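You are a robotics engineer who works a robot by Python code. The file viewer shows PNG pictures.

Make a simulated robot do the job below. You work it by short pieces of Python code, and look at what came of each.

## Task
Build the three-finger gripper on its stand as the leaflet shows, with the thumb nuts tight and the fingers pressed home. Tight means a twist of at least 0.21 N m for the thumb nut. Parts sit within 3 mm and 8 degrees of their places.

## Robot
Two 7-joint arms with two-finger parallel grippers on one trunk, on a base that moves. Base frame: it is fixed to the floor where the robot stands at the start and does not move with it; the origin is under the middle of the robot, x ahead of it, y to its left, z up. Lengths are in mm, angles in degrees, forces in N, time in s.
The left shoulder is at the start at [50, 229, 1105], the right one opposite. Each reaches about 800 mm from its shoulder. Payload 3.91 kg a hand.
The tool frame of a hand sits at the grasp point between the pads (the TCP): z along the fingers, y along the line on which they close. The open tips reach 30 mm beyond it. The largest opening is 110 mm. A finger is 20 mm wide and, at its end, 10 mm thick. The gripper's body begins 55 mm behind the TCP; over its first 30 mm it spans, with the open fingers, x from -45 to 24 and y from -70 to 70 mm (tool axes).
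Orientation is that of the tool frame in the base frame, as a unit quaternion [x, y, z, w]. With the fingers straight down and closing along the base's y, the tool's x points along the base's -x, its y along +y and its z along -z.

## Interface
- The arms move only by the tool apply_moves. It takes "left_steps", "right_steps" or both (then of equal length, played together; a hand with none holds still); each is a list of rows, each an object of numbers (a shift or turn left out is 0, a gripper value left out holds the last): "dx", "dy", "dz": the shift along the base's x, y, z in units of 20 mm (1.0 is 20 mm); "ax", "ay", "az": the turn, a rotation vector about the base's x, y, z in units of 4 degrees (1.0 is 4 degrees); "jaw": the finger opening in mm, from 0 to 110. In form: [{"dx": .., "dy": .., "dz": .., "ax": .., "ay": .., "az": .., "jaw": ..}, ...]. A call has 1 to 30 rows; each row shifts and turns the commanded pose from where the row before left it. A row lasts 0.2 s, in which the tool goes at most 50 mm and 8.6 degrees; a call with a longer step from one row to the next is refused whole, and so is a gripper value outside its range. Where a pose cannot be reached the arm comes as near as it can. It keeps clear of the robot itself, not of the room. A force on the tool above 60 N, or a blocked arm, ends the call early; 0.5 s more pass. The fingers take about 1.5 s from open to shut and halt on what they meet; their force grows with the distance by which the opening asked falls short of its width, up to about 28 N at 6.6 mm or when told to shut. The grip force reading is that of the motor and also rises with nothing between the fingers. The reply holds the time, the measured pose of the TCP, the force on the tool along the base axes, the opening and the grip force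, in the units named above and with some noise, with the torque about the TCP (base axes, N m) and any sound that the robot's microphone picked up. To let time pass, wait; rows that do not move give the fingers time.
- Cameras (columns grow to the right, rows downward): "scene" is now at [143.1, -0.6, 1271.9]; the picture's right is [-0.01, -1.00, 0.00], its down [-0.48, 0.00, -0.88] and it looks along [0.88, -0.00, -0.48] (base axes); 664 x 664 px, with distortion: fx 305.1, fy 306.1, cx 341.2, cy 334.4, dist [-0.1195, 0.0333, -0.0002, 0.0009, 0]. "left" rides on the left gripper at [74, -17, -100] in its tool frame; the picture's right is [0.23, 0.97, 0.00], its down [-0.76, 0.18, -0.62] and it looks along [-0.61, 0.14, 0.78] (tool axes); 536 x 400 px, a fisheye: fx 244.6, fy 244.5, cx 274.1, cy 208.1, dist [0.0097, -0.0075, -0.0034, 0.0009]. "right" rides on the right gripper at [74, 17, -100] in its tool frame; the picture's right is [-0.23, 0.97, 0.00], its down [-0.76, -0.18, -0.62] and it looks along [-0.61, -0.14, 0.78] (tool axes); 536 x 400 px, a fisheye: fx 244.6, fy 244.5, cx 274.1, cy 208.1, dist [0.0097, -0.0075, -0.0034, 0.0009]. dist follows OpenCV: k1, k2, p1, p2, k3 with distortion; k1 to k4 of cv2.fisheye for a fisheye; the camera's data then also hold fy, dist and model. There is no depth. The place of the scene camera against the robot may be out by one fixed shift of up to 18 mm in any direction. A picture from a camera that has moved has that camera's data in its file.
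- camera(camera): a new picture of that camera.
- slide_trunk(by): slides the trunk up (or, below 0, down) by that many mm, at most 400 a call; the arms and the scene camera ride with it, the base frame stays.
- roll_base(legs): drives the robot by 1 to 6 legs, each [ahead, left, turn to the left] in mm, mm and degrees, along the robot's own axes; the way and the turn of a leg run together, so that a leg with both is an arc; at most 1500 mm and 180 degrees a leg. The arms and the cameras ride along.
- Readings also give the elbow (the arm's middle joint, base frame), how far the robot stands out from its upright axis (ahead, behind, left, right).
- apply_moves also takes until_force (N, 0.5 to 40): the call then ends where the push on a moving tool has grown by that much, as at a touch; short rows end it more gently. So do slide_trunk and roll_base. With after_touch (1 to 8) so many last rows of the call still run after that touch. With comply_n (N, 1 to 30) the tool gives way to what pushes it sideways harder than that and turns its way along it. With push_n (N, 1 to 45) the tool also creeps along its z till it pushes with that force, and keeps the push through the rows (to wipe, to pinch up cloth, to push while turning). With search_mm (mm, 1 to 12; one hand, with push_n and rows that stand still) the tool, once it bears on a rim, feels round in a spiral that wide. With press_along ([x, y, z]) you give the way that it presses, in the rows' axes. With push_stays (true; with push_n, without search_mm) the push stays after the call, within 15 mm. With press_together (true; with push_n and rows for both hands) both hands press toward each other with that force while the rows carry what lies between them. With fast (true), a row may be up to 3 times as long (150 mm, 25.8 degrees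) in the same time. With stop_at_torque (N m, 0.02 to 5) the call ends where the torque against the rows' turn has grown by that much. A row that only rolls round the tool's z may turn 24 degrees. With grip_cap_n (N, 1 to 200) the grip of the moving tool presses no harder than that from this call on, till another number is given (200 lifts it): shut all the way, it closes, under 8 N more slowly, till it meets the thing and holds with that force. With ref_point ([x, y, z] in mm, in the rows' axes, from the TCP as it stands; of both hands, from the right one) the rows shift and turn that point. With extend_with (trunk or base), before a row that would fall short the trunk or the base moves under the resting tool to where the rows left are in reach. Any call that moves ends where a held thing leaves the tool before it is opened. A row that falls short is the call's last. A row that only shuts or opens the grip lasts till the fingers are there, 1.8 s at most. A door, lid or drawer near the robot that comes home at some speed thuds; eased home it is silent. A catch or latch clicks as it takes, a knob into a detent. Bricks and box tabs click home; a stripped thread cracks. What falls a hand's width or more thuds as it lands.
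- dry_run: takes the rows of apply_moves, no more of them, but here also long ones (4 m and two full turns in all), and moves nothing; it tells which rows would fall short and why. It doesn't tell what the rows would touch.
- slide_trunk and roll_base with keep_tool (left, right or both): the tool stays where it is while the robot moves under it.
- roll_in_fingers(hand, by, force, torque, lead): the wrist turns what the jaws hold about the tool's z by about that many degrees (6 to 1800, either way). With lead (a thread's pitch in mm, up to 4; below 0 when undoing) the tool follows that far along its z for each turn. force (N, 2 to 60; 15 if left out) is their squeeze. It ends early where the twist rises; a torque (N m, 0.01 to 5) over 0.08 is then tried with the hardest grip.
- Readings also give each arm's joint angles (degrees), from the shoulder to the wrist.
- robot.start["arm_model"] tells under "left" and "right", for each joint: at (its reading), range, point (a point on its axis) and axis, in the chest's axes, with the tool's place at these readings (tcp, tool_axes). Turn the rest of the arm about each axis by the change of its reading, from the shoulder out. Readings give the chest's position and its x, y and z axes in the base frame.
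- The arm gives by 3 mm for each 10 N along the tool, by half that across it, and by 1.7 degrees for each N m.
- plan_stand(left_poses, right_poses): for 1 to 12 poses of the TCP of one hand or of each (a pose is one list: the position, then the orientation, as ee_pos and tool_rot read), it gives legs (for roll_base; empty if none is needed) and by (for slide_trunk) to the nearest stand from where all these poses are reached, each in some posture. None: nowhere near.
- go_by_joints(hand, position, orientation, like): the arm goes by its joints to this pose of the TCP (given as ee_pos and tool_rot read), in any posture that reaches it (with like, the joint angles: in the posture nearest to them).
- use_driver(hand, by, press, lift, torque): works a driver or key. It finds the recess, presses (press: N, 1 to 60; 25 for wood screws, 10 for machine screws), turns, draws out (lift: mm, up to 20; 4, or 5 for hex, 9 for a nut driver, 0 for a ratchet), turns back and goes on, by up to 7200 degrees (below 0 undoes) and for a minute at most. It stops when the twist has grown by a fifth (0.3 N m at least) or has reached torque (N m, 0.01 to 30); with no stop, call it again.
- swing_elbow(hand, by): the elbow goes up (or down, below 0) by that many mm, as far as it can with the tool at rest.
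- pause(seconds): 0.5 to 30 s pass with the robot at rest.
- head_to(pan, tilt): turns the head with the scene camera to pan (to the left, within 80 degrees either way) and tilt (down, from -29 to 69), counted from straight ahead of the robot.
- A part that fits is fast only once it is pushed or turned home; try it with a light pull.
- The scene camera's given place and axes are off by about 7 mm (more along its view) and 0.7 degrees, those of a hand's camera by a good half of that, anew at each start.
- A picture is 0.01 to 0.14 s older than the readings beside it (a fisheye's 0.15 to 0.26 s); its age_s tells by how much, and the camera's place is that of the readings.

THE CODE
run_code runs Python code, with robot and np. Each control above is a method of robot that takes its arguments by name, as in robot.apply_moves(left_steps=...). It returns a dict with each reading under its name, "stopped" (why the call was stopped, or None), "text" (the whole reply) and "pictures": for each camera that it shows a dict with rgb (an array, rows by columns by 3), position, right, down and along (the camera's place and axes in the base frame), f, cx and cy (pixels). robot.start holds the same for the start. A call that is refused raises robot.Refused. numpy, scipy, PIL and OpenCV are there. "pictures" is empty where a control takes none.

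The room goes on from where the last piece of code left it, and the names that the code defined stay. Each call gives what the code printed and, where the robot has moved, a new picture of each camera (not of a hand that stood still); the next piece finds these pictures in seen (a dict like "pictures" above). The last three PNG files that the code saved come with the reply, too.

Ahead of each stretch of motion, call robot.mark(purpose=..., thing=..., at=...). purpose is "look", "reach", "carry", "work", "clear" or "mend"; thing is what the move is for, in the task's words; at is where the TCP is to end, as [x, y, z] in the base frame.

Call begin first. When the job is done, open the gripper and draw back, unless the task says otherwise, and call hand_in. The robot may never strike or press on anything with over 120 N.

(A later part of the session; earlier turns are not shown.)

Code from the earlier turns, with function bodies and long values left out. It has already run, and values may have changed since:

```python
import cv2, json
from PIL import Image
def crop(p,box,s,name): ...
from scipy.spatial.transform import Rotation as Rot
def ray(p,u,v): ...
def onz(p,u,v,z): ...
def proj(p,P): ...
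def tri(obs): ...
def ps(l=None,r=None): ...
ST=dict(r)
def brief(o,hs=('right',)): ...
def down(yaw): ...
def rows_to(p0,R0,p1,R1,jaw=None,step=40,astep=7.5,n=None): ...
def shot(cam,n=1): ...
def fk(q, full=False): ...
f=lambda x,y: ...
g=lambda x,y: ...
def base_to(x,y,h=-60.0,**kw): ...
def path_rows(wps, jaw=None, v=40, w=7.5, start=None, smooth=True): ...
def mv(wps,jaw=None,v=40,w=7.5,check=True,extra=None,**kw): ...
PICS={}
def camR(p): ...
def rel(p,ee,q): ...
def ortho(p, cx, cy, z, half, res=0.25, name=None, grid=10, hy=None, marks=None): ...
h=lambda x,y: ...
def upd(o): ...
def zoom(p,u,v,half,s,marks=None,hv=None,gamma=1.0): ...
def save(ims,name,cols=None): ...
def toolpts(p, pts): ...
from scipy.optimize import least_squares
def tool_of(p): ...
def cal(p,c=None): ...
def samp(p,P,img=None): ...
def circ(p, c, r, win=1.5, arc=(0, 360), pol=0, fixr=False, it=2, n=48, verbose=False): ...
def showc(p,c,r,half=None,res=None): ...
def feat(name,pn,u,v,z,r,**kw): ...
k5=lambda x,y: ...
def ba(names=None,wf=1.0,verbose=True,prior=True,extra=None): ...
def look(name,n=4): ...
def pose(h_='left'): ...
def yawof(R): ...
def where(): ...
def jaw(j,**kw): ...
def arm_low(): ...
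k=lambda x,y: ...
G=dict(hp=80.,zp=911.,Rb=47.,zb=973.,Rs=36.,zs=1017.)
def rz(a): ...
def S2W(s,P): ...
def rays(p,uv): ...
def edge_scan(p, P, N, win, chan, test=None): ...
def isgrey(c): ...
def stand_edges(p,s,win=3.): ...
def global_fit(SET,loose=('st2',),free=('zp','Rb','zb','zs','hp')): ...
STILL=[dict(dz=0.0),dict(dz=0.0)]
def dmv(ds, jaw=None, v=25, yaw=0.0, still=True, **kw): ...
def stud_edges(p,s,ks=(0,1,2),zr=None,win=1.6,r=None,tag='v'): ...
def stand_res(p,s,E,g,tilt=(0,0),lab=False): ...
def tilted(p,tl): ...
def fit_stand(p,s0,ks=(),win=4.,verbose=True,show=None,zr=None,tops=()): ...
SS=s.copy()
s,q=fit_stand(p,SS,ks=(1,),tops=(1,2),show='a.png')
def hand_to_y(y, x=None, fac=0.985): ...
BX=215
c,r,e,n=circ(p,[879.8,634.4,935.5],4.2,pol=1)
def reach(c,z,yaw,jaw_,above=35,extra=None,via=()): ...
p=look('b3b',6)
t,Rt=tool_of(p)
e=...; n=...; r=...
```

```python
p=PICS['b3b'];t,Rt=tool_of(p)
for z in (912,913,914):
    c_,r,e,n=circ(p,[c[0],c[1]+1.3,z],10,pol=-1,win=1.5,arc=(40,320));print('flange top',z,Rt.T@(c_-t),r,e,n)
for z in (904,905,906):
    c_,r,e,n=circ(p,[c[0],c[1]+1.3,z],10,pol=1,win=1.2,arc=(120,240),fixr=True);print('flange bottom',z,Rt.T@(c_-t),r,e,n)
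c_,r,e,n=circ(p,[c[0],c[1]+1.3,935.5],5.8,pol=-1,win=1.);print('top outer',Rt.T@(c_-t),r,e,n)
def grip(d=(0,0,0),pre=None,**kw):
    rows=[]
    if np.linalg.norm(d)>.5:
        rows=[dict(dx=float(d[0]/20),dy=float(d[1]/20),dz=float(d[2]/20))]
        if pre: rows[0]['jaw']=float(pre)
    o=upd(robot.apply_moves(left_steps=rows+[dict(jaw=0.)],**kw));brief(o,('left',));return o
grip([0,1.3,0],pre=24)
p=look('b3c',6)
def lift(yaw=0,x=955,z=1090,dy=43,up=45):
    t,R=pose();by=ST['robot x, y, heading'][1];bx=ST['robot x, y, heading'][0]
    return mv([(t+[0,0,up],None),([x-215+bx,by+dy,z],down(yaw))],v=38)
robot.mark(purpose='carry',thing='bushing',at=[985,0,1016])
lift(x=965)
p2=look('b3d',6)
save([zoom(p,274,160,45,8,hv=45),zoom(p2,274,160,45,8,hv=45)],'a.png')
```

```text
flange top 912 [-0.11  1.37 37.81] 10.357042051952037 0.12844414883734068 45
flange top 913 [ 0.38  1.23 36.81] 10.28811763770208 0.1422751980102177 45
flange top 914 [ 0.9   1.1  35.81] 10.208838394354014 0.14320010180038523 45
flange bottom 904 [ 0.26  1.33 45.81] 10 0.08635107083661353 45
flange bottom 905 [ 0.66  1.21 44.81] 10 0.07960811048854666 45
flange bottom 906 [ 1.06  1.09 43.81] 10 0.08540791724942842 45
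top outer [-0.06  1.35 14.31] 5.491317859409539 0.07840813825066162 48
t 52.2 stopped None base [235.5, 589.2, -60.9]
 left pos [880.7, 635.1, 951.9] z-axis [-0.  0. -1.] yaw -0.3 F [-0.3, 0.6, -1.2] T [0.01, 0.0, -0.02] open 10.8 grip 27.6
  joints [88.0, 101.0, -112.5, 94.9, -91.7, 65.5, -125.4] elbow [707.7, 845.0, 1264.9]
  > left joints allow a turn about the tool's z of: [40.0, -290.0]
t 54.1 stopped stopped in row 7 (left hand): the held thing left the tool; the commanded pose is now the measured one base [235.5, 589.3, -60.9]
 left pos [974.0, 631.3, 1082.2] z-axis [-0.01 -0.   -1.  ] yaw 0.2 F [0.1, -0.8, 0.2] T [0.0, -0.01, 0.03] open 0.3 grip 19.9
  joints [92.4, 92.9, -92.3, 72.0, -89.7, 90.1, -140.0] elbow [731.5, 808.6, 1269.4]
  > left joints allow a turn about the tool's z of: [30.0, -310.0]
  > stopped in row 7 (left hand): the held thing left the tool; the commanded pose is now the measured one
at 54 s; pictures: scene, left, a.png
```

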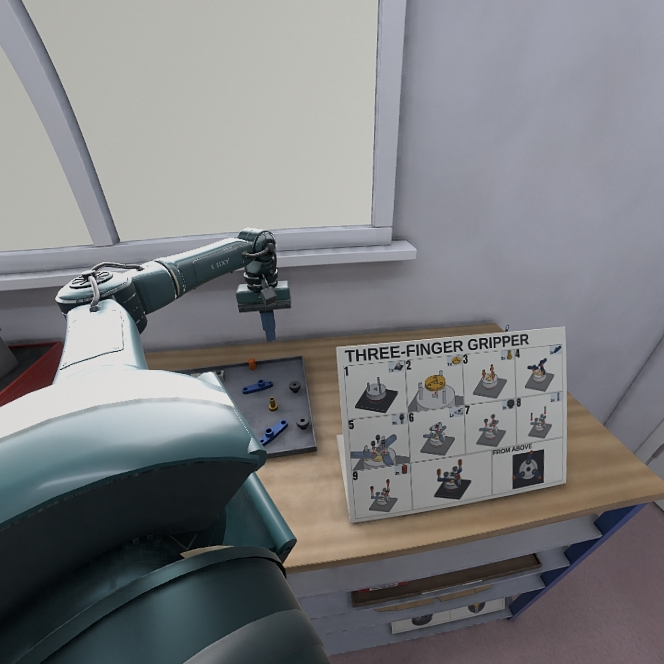

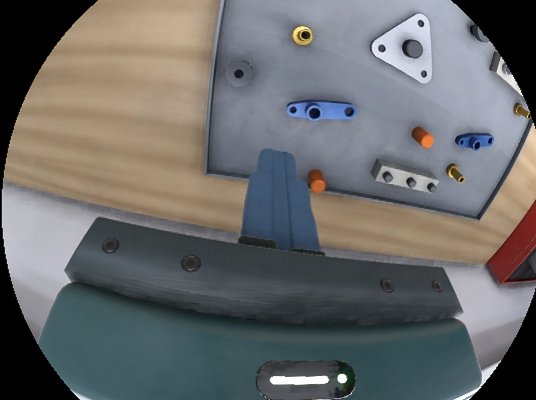

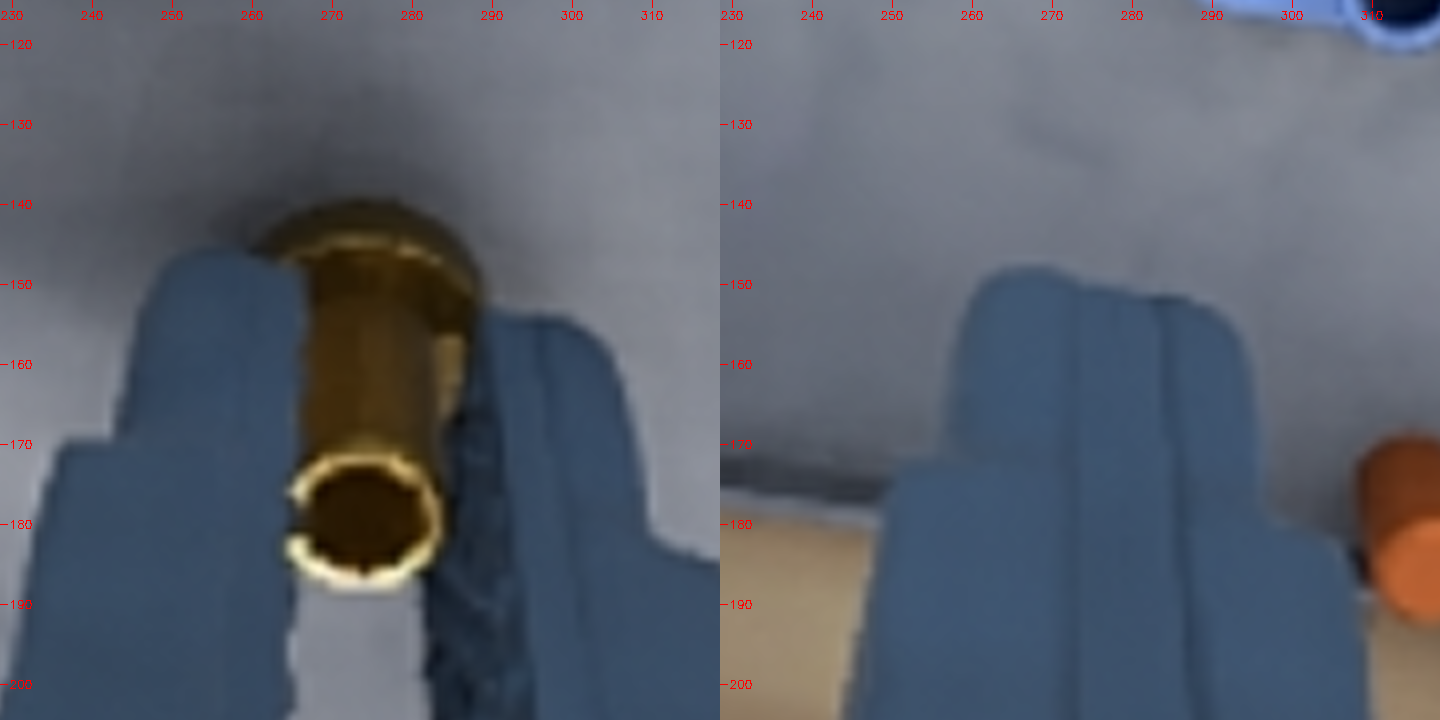

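```python
p=PICS['b3d']
_=ortho(p,920,680,935,110,0.25,'a.png',grid=20,hy=150)
pc=PICS['b3c'];t,Rt=tool_of(pc)
c_,r,e,n=circ(pc,t+[0,0,-14.5],4.2,pol=1,win=1.5);print('held top',Rt.T@(c_-t),r,e,n)
c_,r,e,n=circ(pc,t+[0,0,-45],10,pol=1,win=1.5,arc=(130,230),fixr=True);print('held bottom',Rt.T@(c_-t),r,e,n)
print(len(path_rows([(t+[0,0,45],None),([985.5,632,1090],down(0))],v=38,start=(t,Rot.from_matrix(Rt)))))
save([zoom(p,303,36,25,14)],'b.png')
```

```text
held top [-0.46  0.11 14.5 ] 4.348094079064849 0.10754690375981202 47
held bottom [ 0.1   0.09 45.  ] 10 0.04593621834891781 48
7
at 54 s; pictures: a.png, b.png
```

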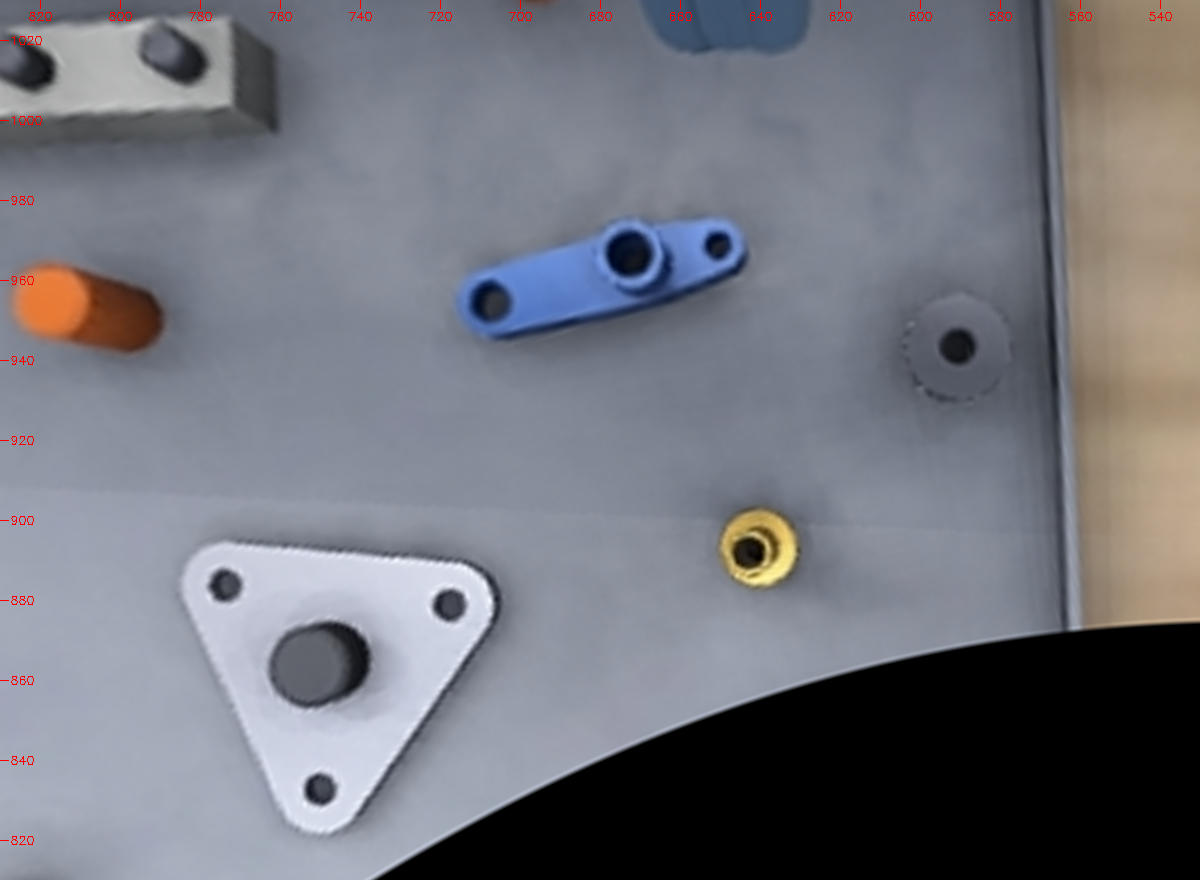

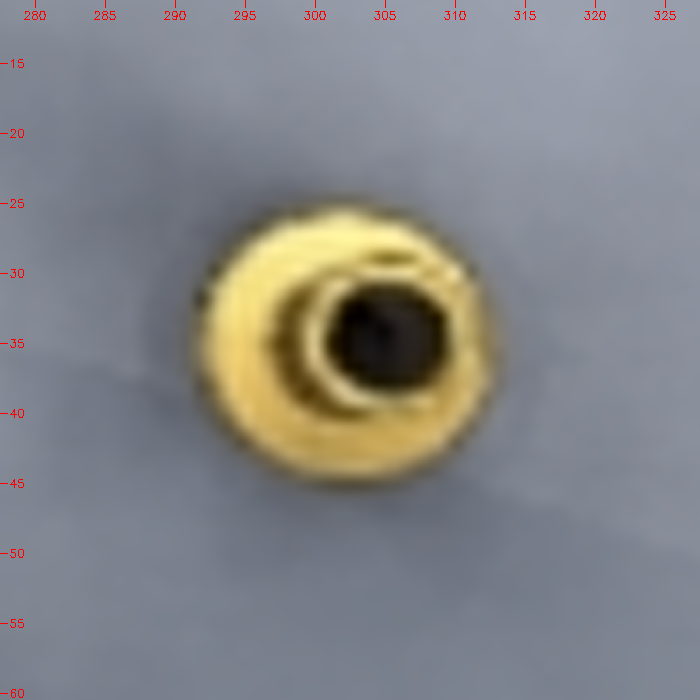

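```python
c,r,e,n=circ(p,[892,643,935.5],4.2,pol=1);print(c,r,e,n)
robot.mark(purpose='mend',thing='bushing',at=[c[0],c[1],945])
reach(c,945.5,0,28)
p=look('b3e',6);t,Rt=tool_of(p)
c_,r,e,n=circ(p,[c[0],c[1],935.5],4.2,pol=1,win=2);print(Rt.T@(c_-t),r,e,n,t)
grip([0,c_[1]-t[1],0],pre=22)
def heldbush(p,zt=9.5):
    t,Rt=tool_of(p)
    a,r,e,n=circ(p,t+[0,0,-zt],4.2,pol=1,win=1.5);b,r2,e2,n2=circ(p,t+[0,0,-zt-30.5],10,pol=1,win=1.5,arc=(140,220),fixr=True)
    print('  top',Rt.T@(a-t),round(r,2),round(e,2),'bottom',Rt.T@(b-t),round(e2,2),n2)
p1=look('b3f',6);heldbush(p1)
dmv([0,0,8],v=10)
p2=look('b3g',6);heldbush(p2)
o=upd(robot.pause(seconds=1.5));brief(o,('left',))
p3=look('b3h',6);heldbush(p3)
save([zoom(x,274,160,35,7,hv=45) for x in (p1,p2,p3)],'a.png')
```

```text
[891.93 642.84 935.5 ] 4.103657779735285 0.06760735673184337 48
t 56.2 stopped None base [235.5, 589.2, -60.9]
 left pos [892.9, 642.9, 944.8] z-axis [-0.01 -0.   -1.  ] yaw 0.2 F [-0.1, -0.9, 0.2] T [-0.01, 0.01, -0.01] open 28.0 grip 0.1
  joints [79.4, 99.8, -106.6, 91.5, -88.2, 62.9, -128.3] elbow [714.3, 841.7, 1271.9]
  > left joints allow a turn about the tool's z of: [40.0, -300.0]
[-1.36 -0.68 10.13] 4.257148626925528 0.08728015677719725 48 [892.07 644.64 945.64]
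t 57.3 stopped None base [235.5, 589.2, -60.9]
 left pos [891.8, 642.1, 946.3] z-axis [-0.01  0.   -1.  ] yaw -0.1 F [0.9, 0.9, 0.0] T [-0.02, 0.0, 0.02] open 10.9 grip 28.1
  joints [79.3, 99.6, -106.5, 91.5, -88.5, 63.1, -128.2] elbow [712.8, 840.3, 1272.1]
  > left joints allow a turn about the tool's z of: [40.0, -300.0]
  top [-1.    0.2   9.49] 4.23 0.1 bottom [-0.63  0.11 40.  ] 0.09 46
t 58.1 stopped None base [235.5, 589.2, -60.9]
 left pos [891.9, 642.7, 953.7] z-axis [-0.01  0.   -1.  ] yaw -0.1 F [0.3, -0.3, 0.3] T [0.02, 0.02, 0.0] open 10.9 grip 28.3
  joints [80.3, 100.5, -105.2, 92.5, -89.0, 65.4, -128.0] elbow [708.6, 844.3, 1268.9]
  > left joints allow a turn about the tool's z of: [40.0, -300.0]
  top [-0.95  0.15  9.5 ] 4.32 0.11 bottom [-0.68  0.01 40.  ] 0.06 46
t 59.6 stopped None base [235.5, 589.2, -60.9]
 left pos [891.9, 642.6, 953.7] z-axis [-0.01  0.   -1.  ] yaw -0.1 F [0.5, -0.6, -1.1] T [0.0, 0.0, 0.0] open 10.9 grip 28.2
  joints [80.3, 100.5, -105.2, 92.5, -88.9, 65.4, -128.0] elbow [708.6, 844.3, 1268.9]
  top [-1.01  0.09  9.5 ] 4.28 0.13 bottom [-0.69  0.1  40.  ] 0.09 48
at 60 s; pictures: scene, left, a.png
```

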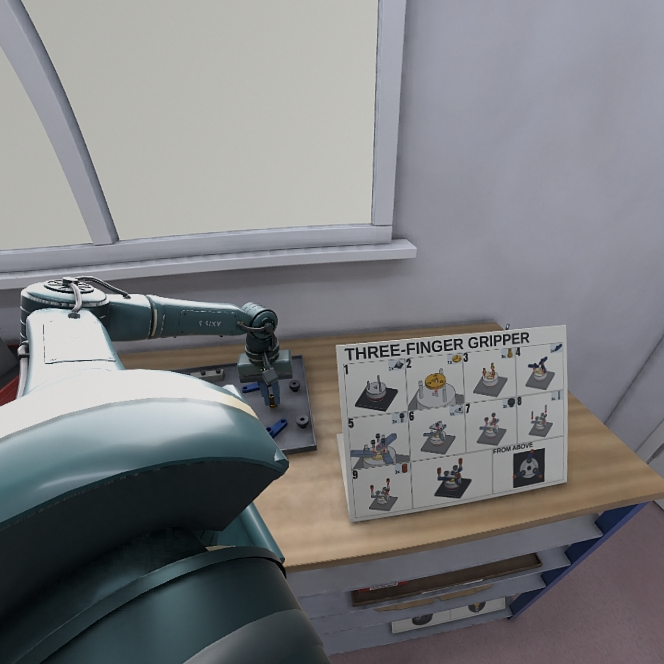

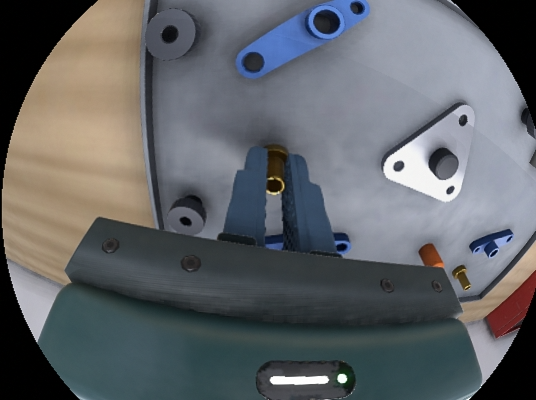

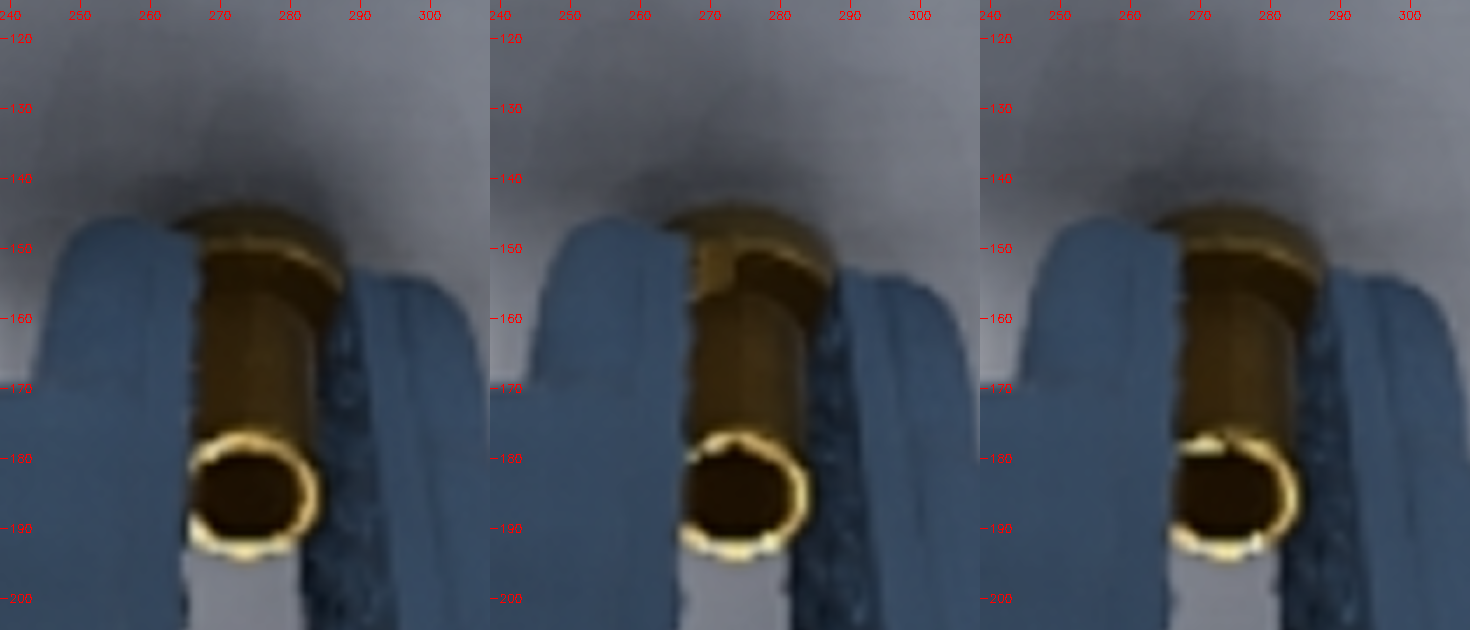

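```python
def lift(yaw=0,x=955,z=1090,dy=43,up=40,v=30,jaw=None):
    t,R=pose();by=ST['robot x, y, heading'][1];bx=ST['robot x, y, heading'][0]
    return mv([(t+[0,0,up],None),([x-215+bx,by+dy,z],down(yaw))],v=v,jaw=jaw)
robot.mark(purpose='carry',thing='bushing',at=[985,0,1011])
o=lift(x=975,up=30)
assert o['stopped'] is None and ST['left_opening']>8
heldbush(look('b3i',4))
hand_to_y(0)
assert ST['left_opening']>8
p=look('s_b3',6);heldbush(p)
s,q=fit_stand(p,SS,win=9,tops=(1,2),show='a.png')
```

```text
t 61.5 stopped None base [235.5, 589.2, -60.9]
 left pos [997.0, 631.8, 1090.5] z-axis [-0. -0. -1.] yaw -0.1 F [0.8, -0.3, 0.0] T [0.02, -0.03, -0.01] open 10.9 grip 27.6
  joints [87.0, 89.1, -85.7, 64.1, -90.5, 91.1, -144.5] elbow [741.9, 791.4, 1275.9]
  > left joints allow a turn about the tool's z of: [20.0, -310.0]
  top [-1.07  0.21  9.5 ] 4.25 0.12 bottom [-0.7   0.21 40.  ] 0.05 48
  arm centre line to leaflet top edge 114 shoulder [ 460.04  661.   1275.4 ] elbow [ 742.18  791.08 1275.57] wrist [ 997.58  632.47 1281.39]
t 65.1 stopped None base [221.7, -27.5, -60.8]
 left pos [983.0, 7.7, 1090.7] z-axis [-0. -0. -1.] yaw -0.6 F [-0.2, 0.9, -1.0] T [-0.03, 0.04, -0.02] open 10.9 grip 27.8
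  joints [86.9, 89.1, -85.7, 64.2, -90.4, 90.9, -144.4] elbow [727.9, 168.9, 1273.0]
  top [-0.62 -0.45  9.5 ] 3.8 0.09 bottom [-0.48  0.89 40.  ] 0.15 36
  stand [949.78   4.3   -0.67   0.12] sd [0.3  0.51 0.26 0.11] tilt [ 0.09 -0.13] {'p0': (45, 0.7), 'p1': (50, 0.5), 'p2': (24, 0.3), 'p3': (48, 0.3), 'rim': (116, 0.6), 's1': (2, 1.5)}
at 65 s; pictures: scene, right, left, a.png
```

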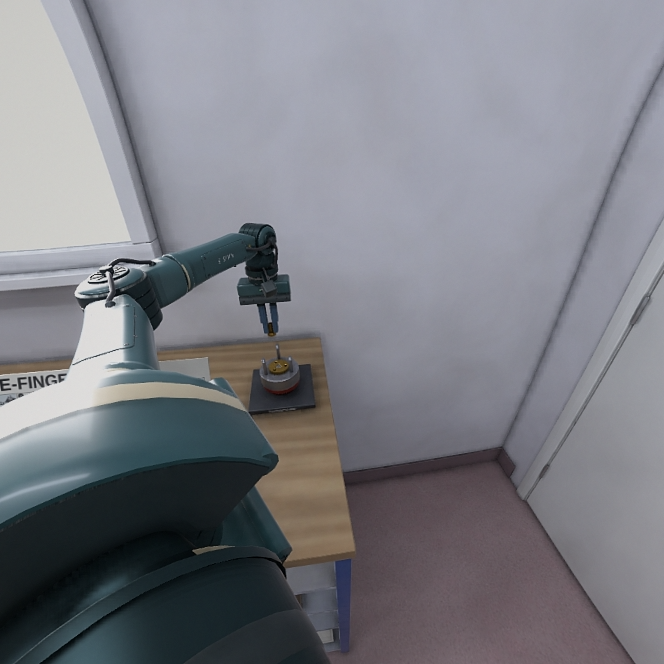

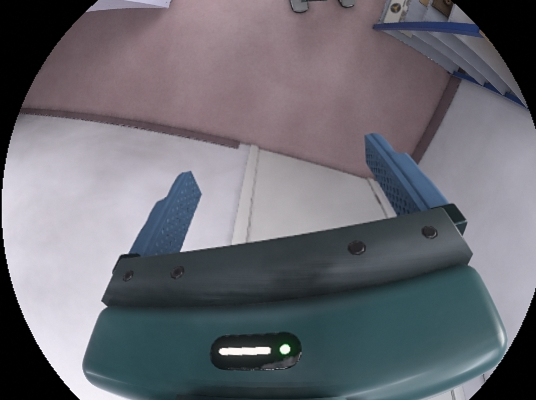

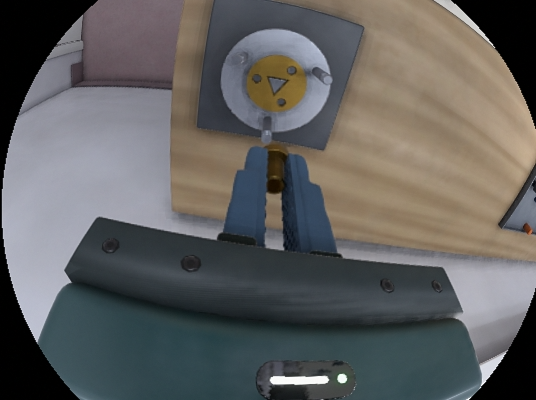

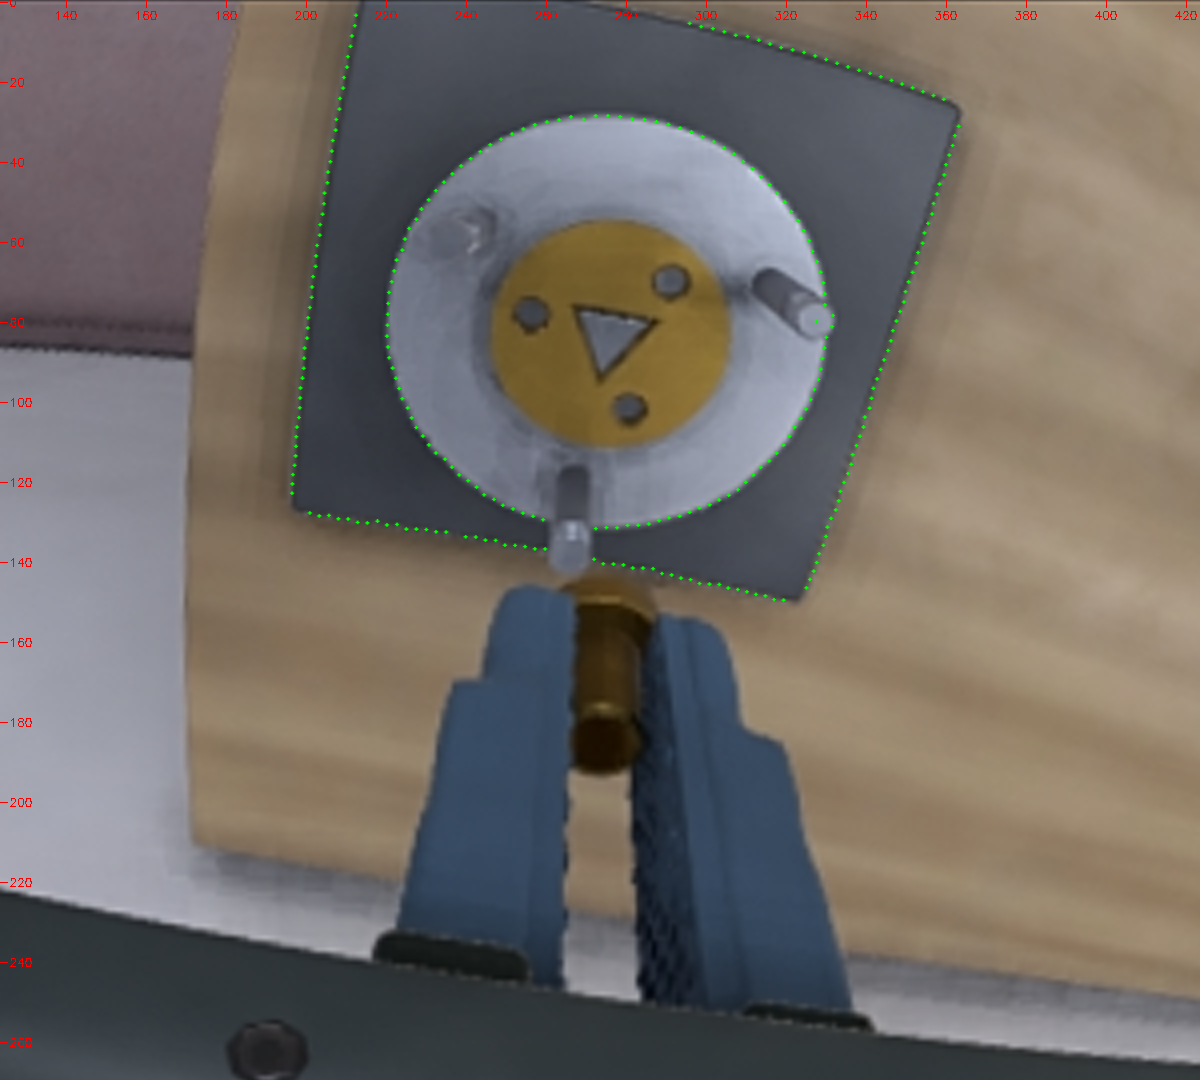

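```python
def stud(k,z=None): return rz(120*k)@[36,0,G['zs'] if z is None else z]
def hover(s,tgt,part,yaw,gap=4,via=(),v=25):
    R=down(yaw);P=S2W(s,np.array(tgt)+[0,0,gap])[0]-R.apply(part)
    t,_=pose()
    wps=list(via)+([([P[0],P[1],min(t[2],P[2]+12)],R)] if t[2]>P[2]+14 else [])+[(P,R)]
    return mv(wps,v=v,extra=STILL)
def offset(q,tgt,part):
    d=S2W(q['s'],tgt)[0]-(q['t']+q['Rt']@np.array(part,float));print('  offset to target',d,'tool yaw rel %.2f'%(yawof(q['Rt'])-q['s'][3]),'lean',np.degrees(q['Rt'][:2,2]));return d
def insert(d,depth,slow=9,force=5,fast=4.,fine=1.3,last=4,yaw=0.,**kw):
    # d: lateral fix; depth: expected way down to the seat
    rows=[dict(dx=float(d[0]/20),dy=float(d[1]/20),dz=-.02,az=float(yaw/4)),dict(dz=-.04)];done=1.2
    while done<depth+4.5:
        st=fine*1.3 if done<slow else (fine if done>depth-last else min(fast,max(depth-last-done+.1,fine)))
        rows.append(dict(dz=float(-st/20)));done+=st
    assert len(rows)<=30,len(rows)
    z0=(pose()[0][2]+ST['left_ee_pos'][2])/2
    o=upd(robot.apply_moves(left_steps=rows,until_force=force,**kw));brief(o,('left',))
    print('  went down %.1f of %.1f expected'%(z0-(pose()[0][2]+ST['left_ee_pos'][2])/2,depth));return o
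SS=s.copy();PART=[-.9,.1,40.4]
hover(s,stud(0),PART,0)
p=look('s_b3h',8);s,q=fit_stand(p,SS,ks=(0,1),tops=(1,2),show='a.png');d=offset(q,stud(0),PART);heldbush(p,10)
```

```text
t 66.2 stopped None base [221.7, -28.0, -60.8]
 left pos [984.1, 1.0, 1062.9] z-axis [ 0. -0. -1.] yaw 0.0 F [0.9, -0.4, -0.2] T [0.04, -0.02, 0.02] open 10.9 grip 28.2
  joints [83.6, 88.1, -87.7, 63.3, -88.3, 86.1, -143.8] elbow [729.8, 164.7, 1270.9]
  > left joints allow a turn about the tool's z of: [20.0, -310.0]
  stand [949.23  -1.06  -0.69   0.01] sd [0.23 0.26 0.21 0.1 ] tilt [0.06 0.07] {'p0': (29, 0.7), 'p1': (50, 0.4), 'p2': (19, 0.4), 'p3': (46, 0.3), 'rim': (112, 0.6), 'v0-': (7, 1.7), 'v0+': (11, 0.4), 'v1-': (14, 0.6), 'v1+': (14, 0.5), 's1': (2, 0.8)}
  offset to target [ 0.45 -2.15 -3.88] tool yaw rel -0.00 lean [ 0.16 -0.09]
  top [-0.87 -0.41 10.  ] 3.83 0.11 bottom [ 0.52  2.79 40.49] 0.1 27
at 66 s; pictures: scene, left, a.png
```

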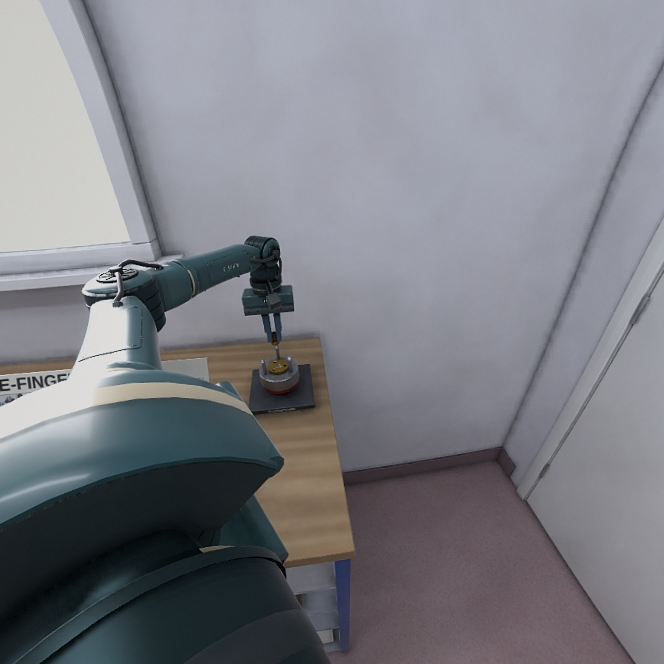

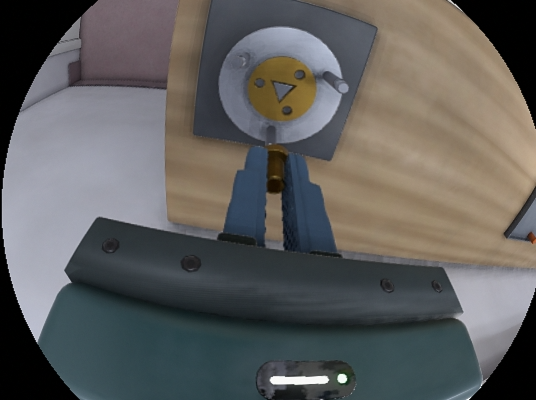

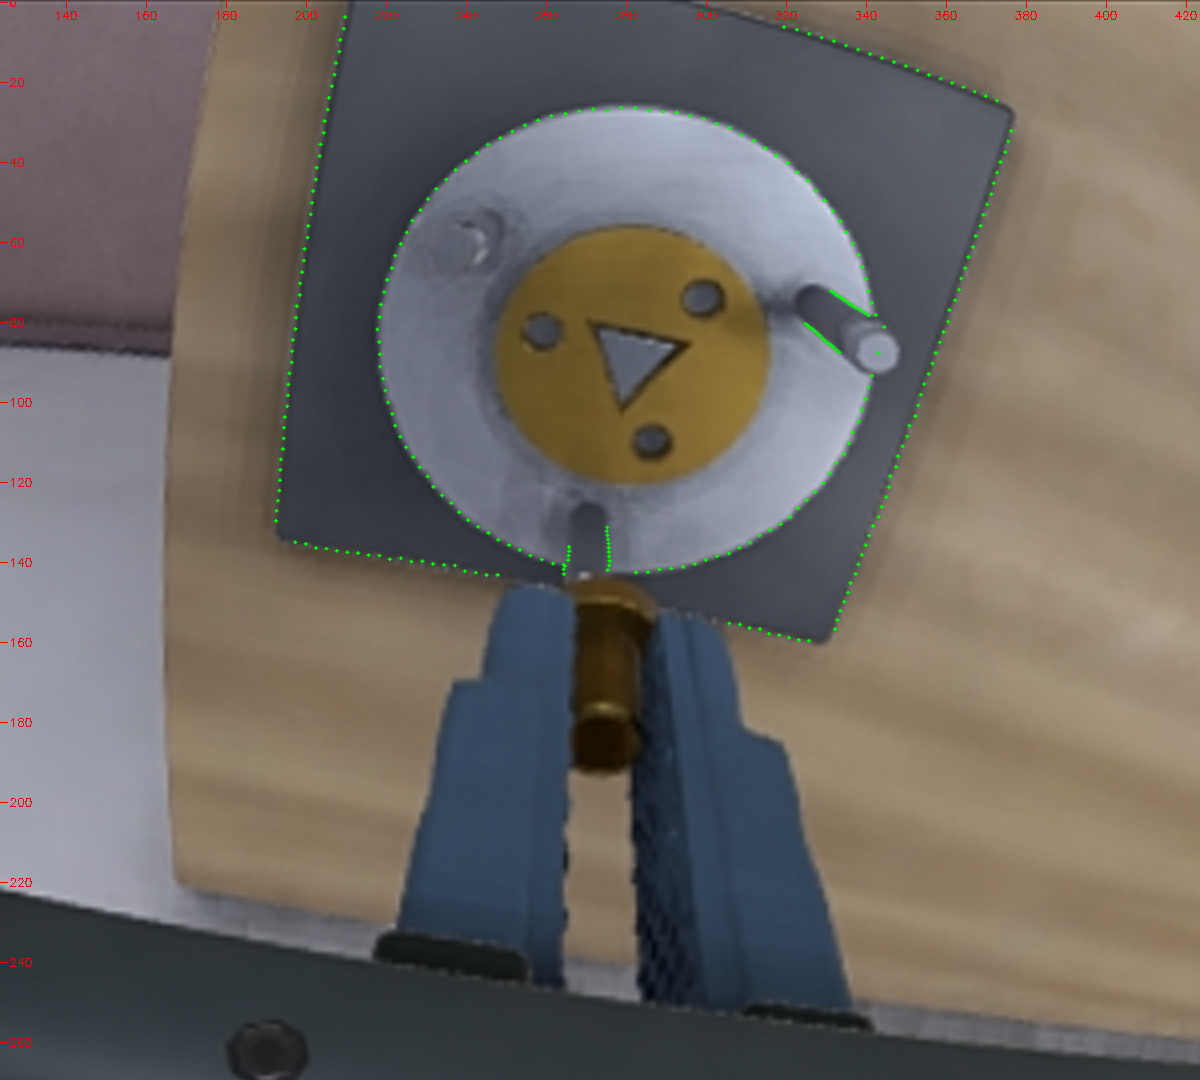

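```python
SS=s.copy()
o=insert(d,51.8)
```

```text
t 71.3 stopped stopped in row 23 (left hand): the force on the tool changed by as much as was asked; the commanded pose now lies on the row's line, as far along as the tool got base [221.7, -28.0, -60.8]
 left pos [985.3, 0.5, 1012.3] z-axis [-0. -0. -1.] yaw -0.0 F [-2.9, 1.0, 2.7] T [0.06, 0.12, 0.03] open 10.9 grip 27.8
  joints [77.0, 85.9, -91.0, 60.7, -83.7, 77.5, -144.8] elbow [737.4, 154.8, 1264.6]
  > left joints allow a turn about the tool's z of: [20.0, -310.0]
  > stopped in row 23 (left hand): the force on the tool changed by as much as was asked; the commanded pose now lies on the row's line, as far along as the tool got
  went down 50.9 of 51.8 expected
at 71 s; pictures: scene, left
```

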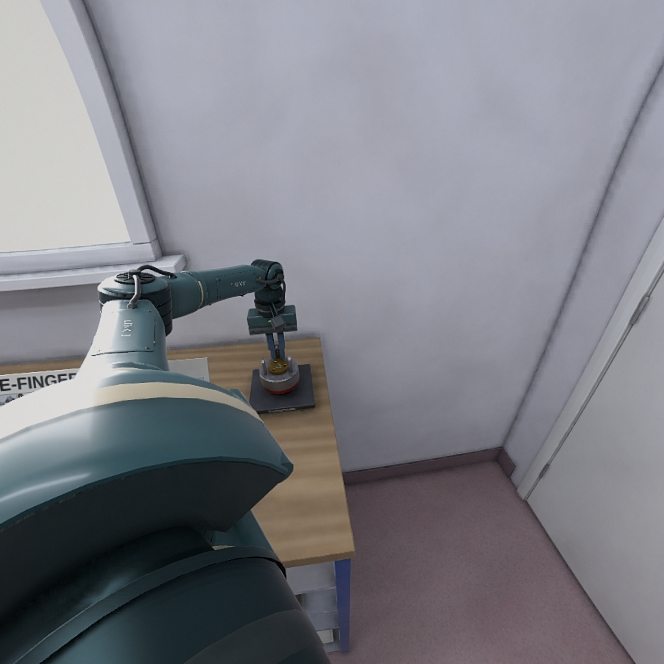

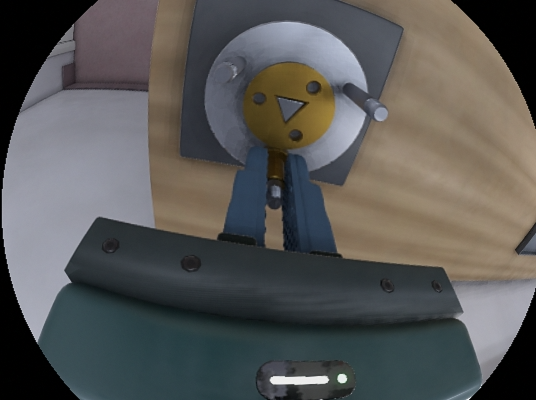

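```python
p=look('s_b3s',6);s,q=fit_stand(p,SS,ks=(1,),tops=(1,2));offset(q,stud(0,970.5),PART)
def release(j,up=55,x=960,yaw=0,z=1090,v=30,jaw2=None):
    t,R=pose();bx,by,bh=ST['robot x, y, heading']
    o=upd(robot.apply_moves(left_steps=[dict(jaw=float(j))]))
    wps=[(t+[0,0,up],None),([x-215+bx,by+43,z],down(yaw))]
    return mv(wps,v=v,jaw=jaw2)
robot.mark(purpose='clear',thing='bushing',at=[965,15,1090])
release(28,up=45,x=975)
p=look('s_b3r',6);Image.fromarray(zoom(p,274,100,90,5)).save('b.png')
robot.mark(purpose='reach',thing='bushing',at=[985,912,945])
hand_to_y(905)
p=look('b1a',6)
_=ortho(p,930,900,935,130,0.3,'a.png',grid=20,hy=170)
```

```text
stand [949.4    0.29  -0.26   0.17] sd [0.15 0.2  0.14 0.09] tilt [-0.03 -0.08] {'p0': (25, 0.7), 'p1': (44, 0.3), 'p2': (13, 0.3), 'p3': (44, 0.5), 'rim': (97, 0.9), 'v1-': (11, 0.1), 'v1+': (13, 0.7), 's1': (2, 0.9)}
  offset to target [-0.25  0.03 -0.33] tool yaw rel -0.10 lean [-0.09 -0.05]
t 73.5 stopped None base [221.7, -28.0, -60.8]
 left pos [983.1, 15.9, 1090.3] z-axis [ 0. -0. -1.] yaw -0.0 F [-0.3, 0.0, -1.1] T [-0.01, 0.01, -0.01] open 27.6 grip 0.1
  joints [83.8, 90.3, -82.7, 64.7, -90.3, 90.9, -144.5] elbow [725.5, 171.6, 1274.1]
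  > left joints allow a turn about the tool's z of: [20.0, -310.0]
  arm centre line to leaflet top edge 114 shoulder [ 445.21   40.71 1275.13] elbow [ 725.51  174.67 1275.69] wrist [ 981.43   16.9  1280.87]
t 78.4 stopped None base [218.3, 853.7, -60.8]
 left pos [980.8, 902.7, 1090.2] z-axis [ 0.   -0.01 -1.  ] yaw 0.5 F [0.4, -0.6, -0.5] T [-0.01, 0.05, 0.0] open 27.6 grip 0.0
  joints [83.8, 90.2, -82.8, 64.5, -90.3, 90.9, -144.5] elbow [722.9, 1057.4, 1274.6]
at 78 s; pictures: scene, right, left, b.png, a.png
```

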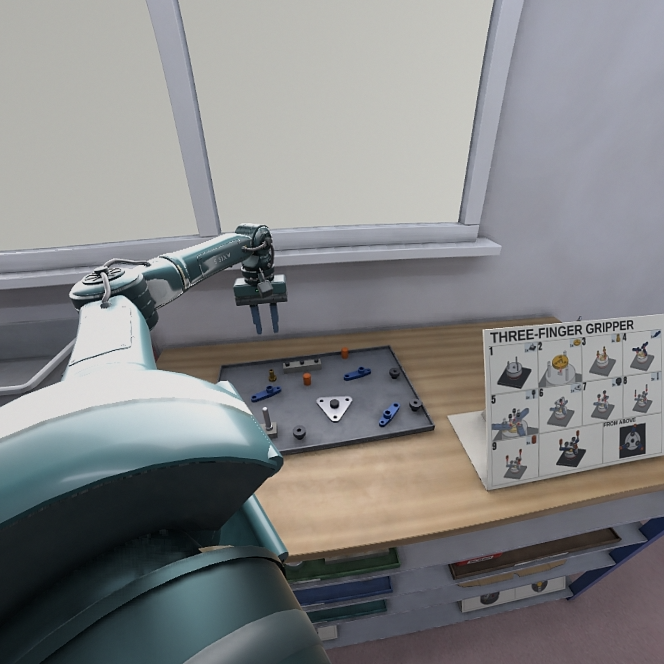

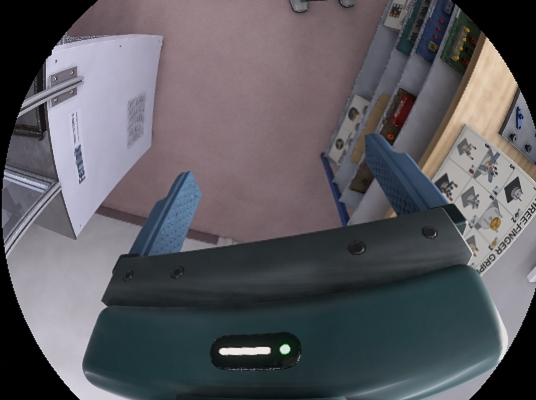

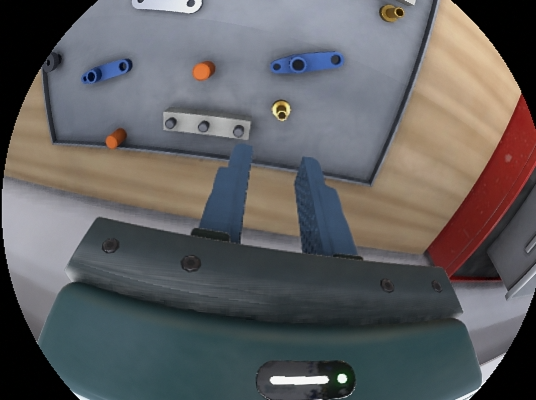

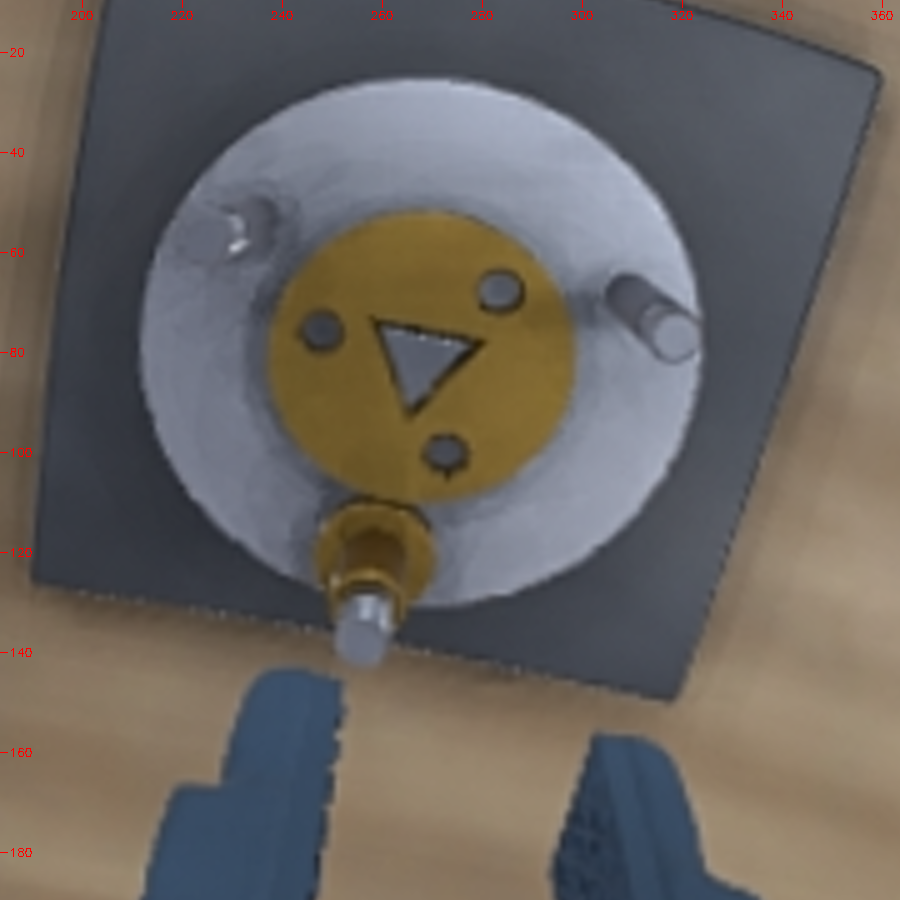

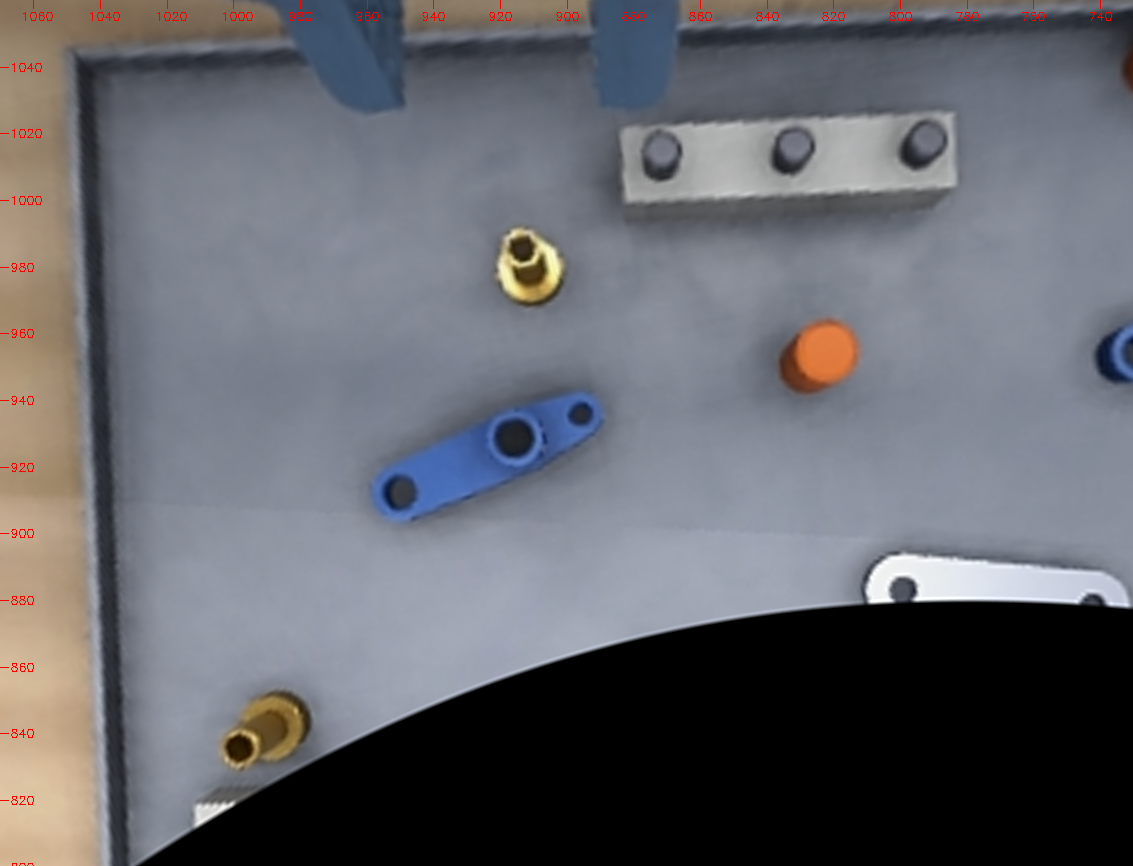

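```python
def zest():
    return (pose()[0][2]+ST['left_ee_pos'][2])/2
def pick_bush(name,guess,yaw=0,via=()):
    p=PICS[name];c,r,e,n=circ(p,[guess[0],guess[1],935.5],4.2,pol=1);print(c,r,e,n)
    robot.mark(purpose='reach',thing='bushing',at=[c[0],c[1],945.5])
    reach(c,945.5,yaw,28,via=via)
    p=look(name+'g',6);t,Rt=tool_of(p)
    c_=onz(p,*find_ring(p),935.5)
    c_,r,e,n=circ(p,c_,4.2,pol=1,win=1.5);d=c_-t;print('pre-grip',Rt.T@d,r,e,n,t)
    assert abs(r-4.25)<.3 and np.hypot(*d[:2])<7
    z1=zest();d[2]=0
    grip(d,pre=22);zg=(z1+zest())/2
    assert 10<ST['left_opening']<12
    p=look(name+'h',6);heldbush(p,zg-935.6);print('grip z',zg)
    return zg
def find_ring(p,box=(250,165,300,205)):
    g=cv2.GaussianBlur(p['rgb'].astype(np.float32).sum(2),(0,0),3.)[box[1]:box[3],box[0]:box[2]]
    g2=cv2.GaussianBlur(p['rgb'].astype(np.float32).sum(2),(0,0),7.)[box[1]:box[3],box[0]:box[2]]
    v,u=np.unravel_index((g-g2).argmin(),g.shape);return u+box[0],v+box[1]
zg=pick_bush('b1a',(986,913.7))
robot.mark(purpose='carry',thing='bushing',at=[931,31,1011])
o=lift(x=945,up=35)
heldbush(look('b1i',4),zg-935.6)
save([zoom(PICS[x],274,160,35,7,hv=45) for x in ('b1ag','b1ah','b1i')],'a.png')
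```

```text
[985.35 913.38 935.5 ] 3.9620212243517874 0.11664256195566702 48
t 80.2 stopped None base [218.3, 854.0, -60.8]
 left pos [989.2, 912.2, 944.3] z-axis [ 0.  0. -1.] yaw 0.2 F [-0.5, -0.1, -1.0] T [0.02, -0.02, -0.01] open 27.6 grip 0.1
  joints [65.6, 83.0, -93.2, 53.7, -75.2, 66.3, -151.7] elbow [737.1, 1027.7, 1250.9]
  > left joints allow a turn about the tool's z of: [20.0, -320.0]
pre-grip [ 0.52 -0.66  8.54] 4.379069344122464 0.08984126633083367 48 [987.14 914.06 944.04]
t 81.2 stopped None base [218.3, 854.0, -60.8]
 left pos [986.4, 912.2, 943.9] z-axis [ 0.  0. -1.] yaw 0.2 F [-0.6, -0.2, 2.2] T [0.0, 0.01, -0.02] open 10.7 grip 28.2
  joints [65.6, 83.1, -93.1, 54.0, -75.4, 66.3, -151.5] elbow [734.6, 1028.2, 1249.4]
  > left joints allow a turn about the tool's z of: [20.0, -320.0]
  top [ 0.07 -0.06  8.8 ] 4.69 0.1 bottom [ 0.42  0.02 39.3 ] 0.09 48
grip z 944.4025628504946
t 83.1 stopped None base [218.3, 854.0, -60.8]
 left pos [947.7, 898.7, 1092.8] z-axis [ 0.  0. -1.] yaw 0.2 F [0.0, -0.8, 0.0] T [0.03, -0.03, 0.01] open 10.6 grip 27.5
  joints [77.3, 95.4, -77.5, 76.5, -88.7, 90.0, -138.2] elbow [709.1, 1085.3, 1279.6]
  > left joints allow a turn about the tool's z of: [30.0, -310.0]
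  top [-0.26  0.14  8.8 ] 4.35 0.07 bottom [ 0.41 -0.03 39.3 ] 0.12 48
at 83 s; pictures: scene, left, a.png
```

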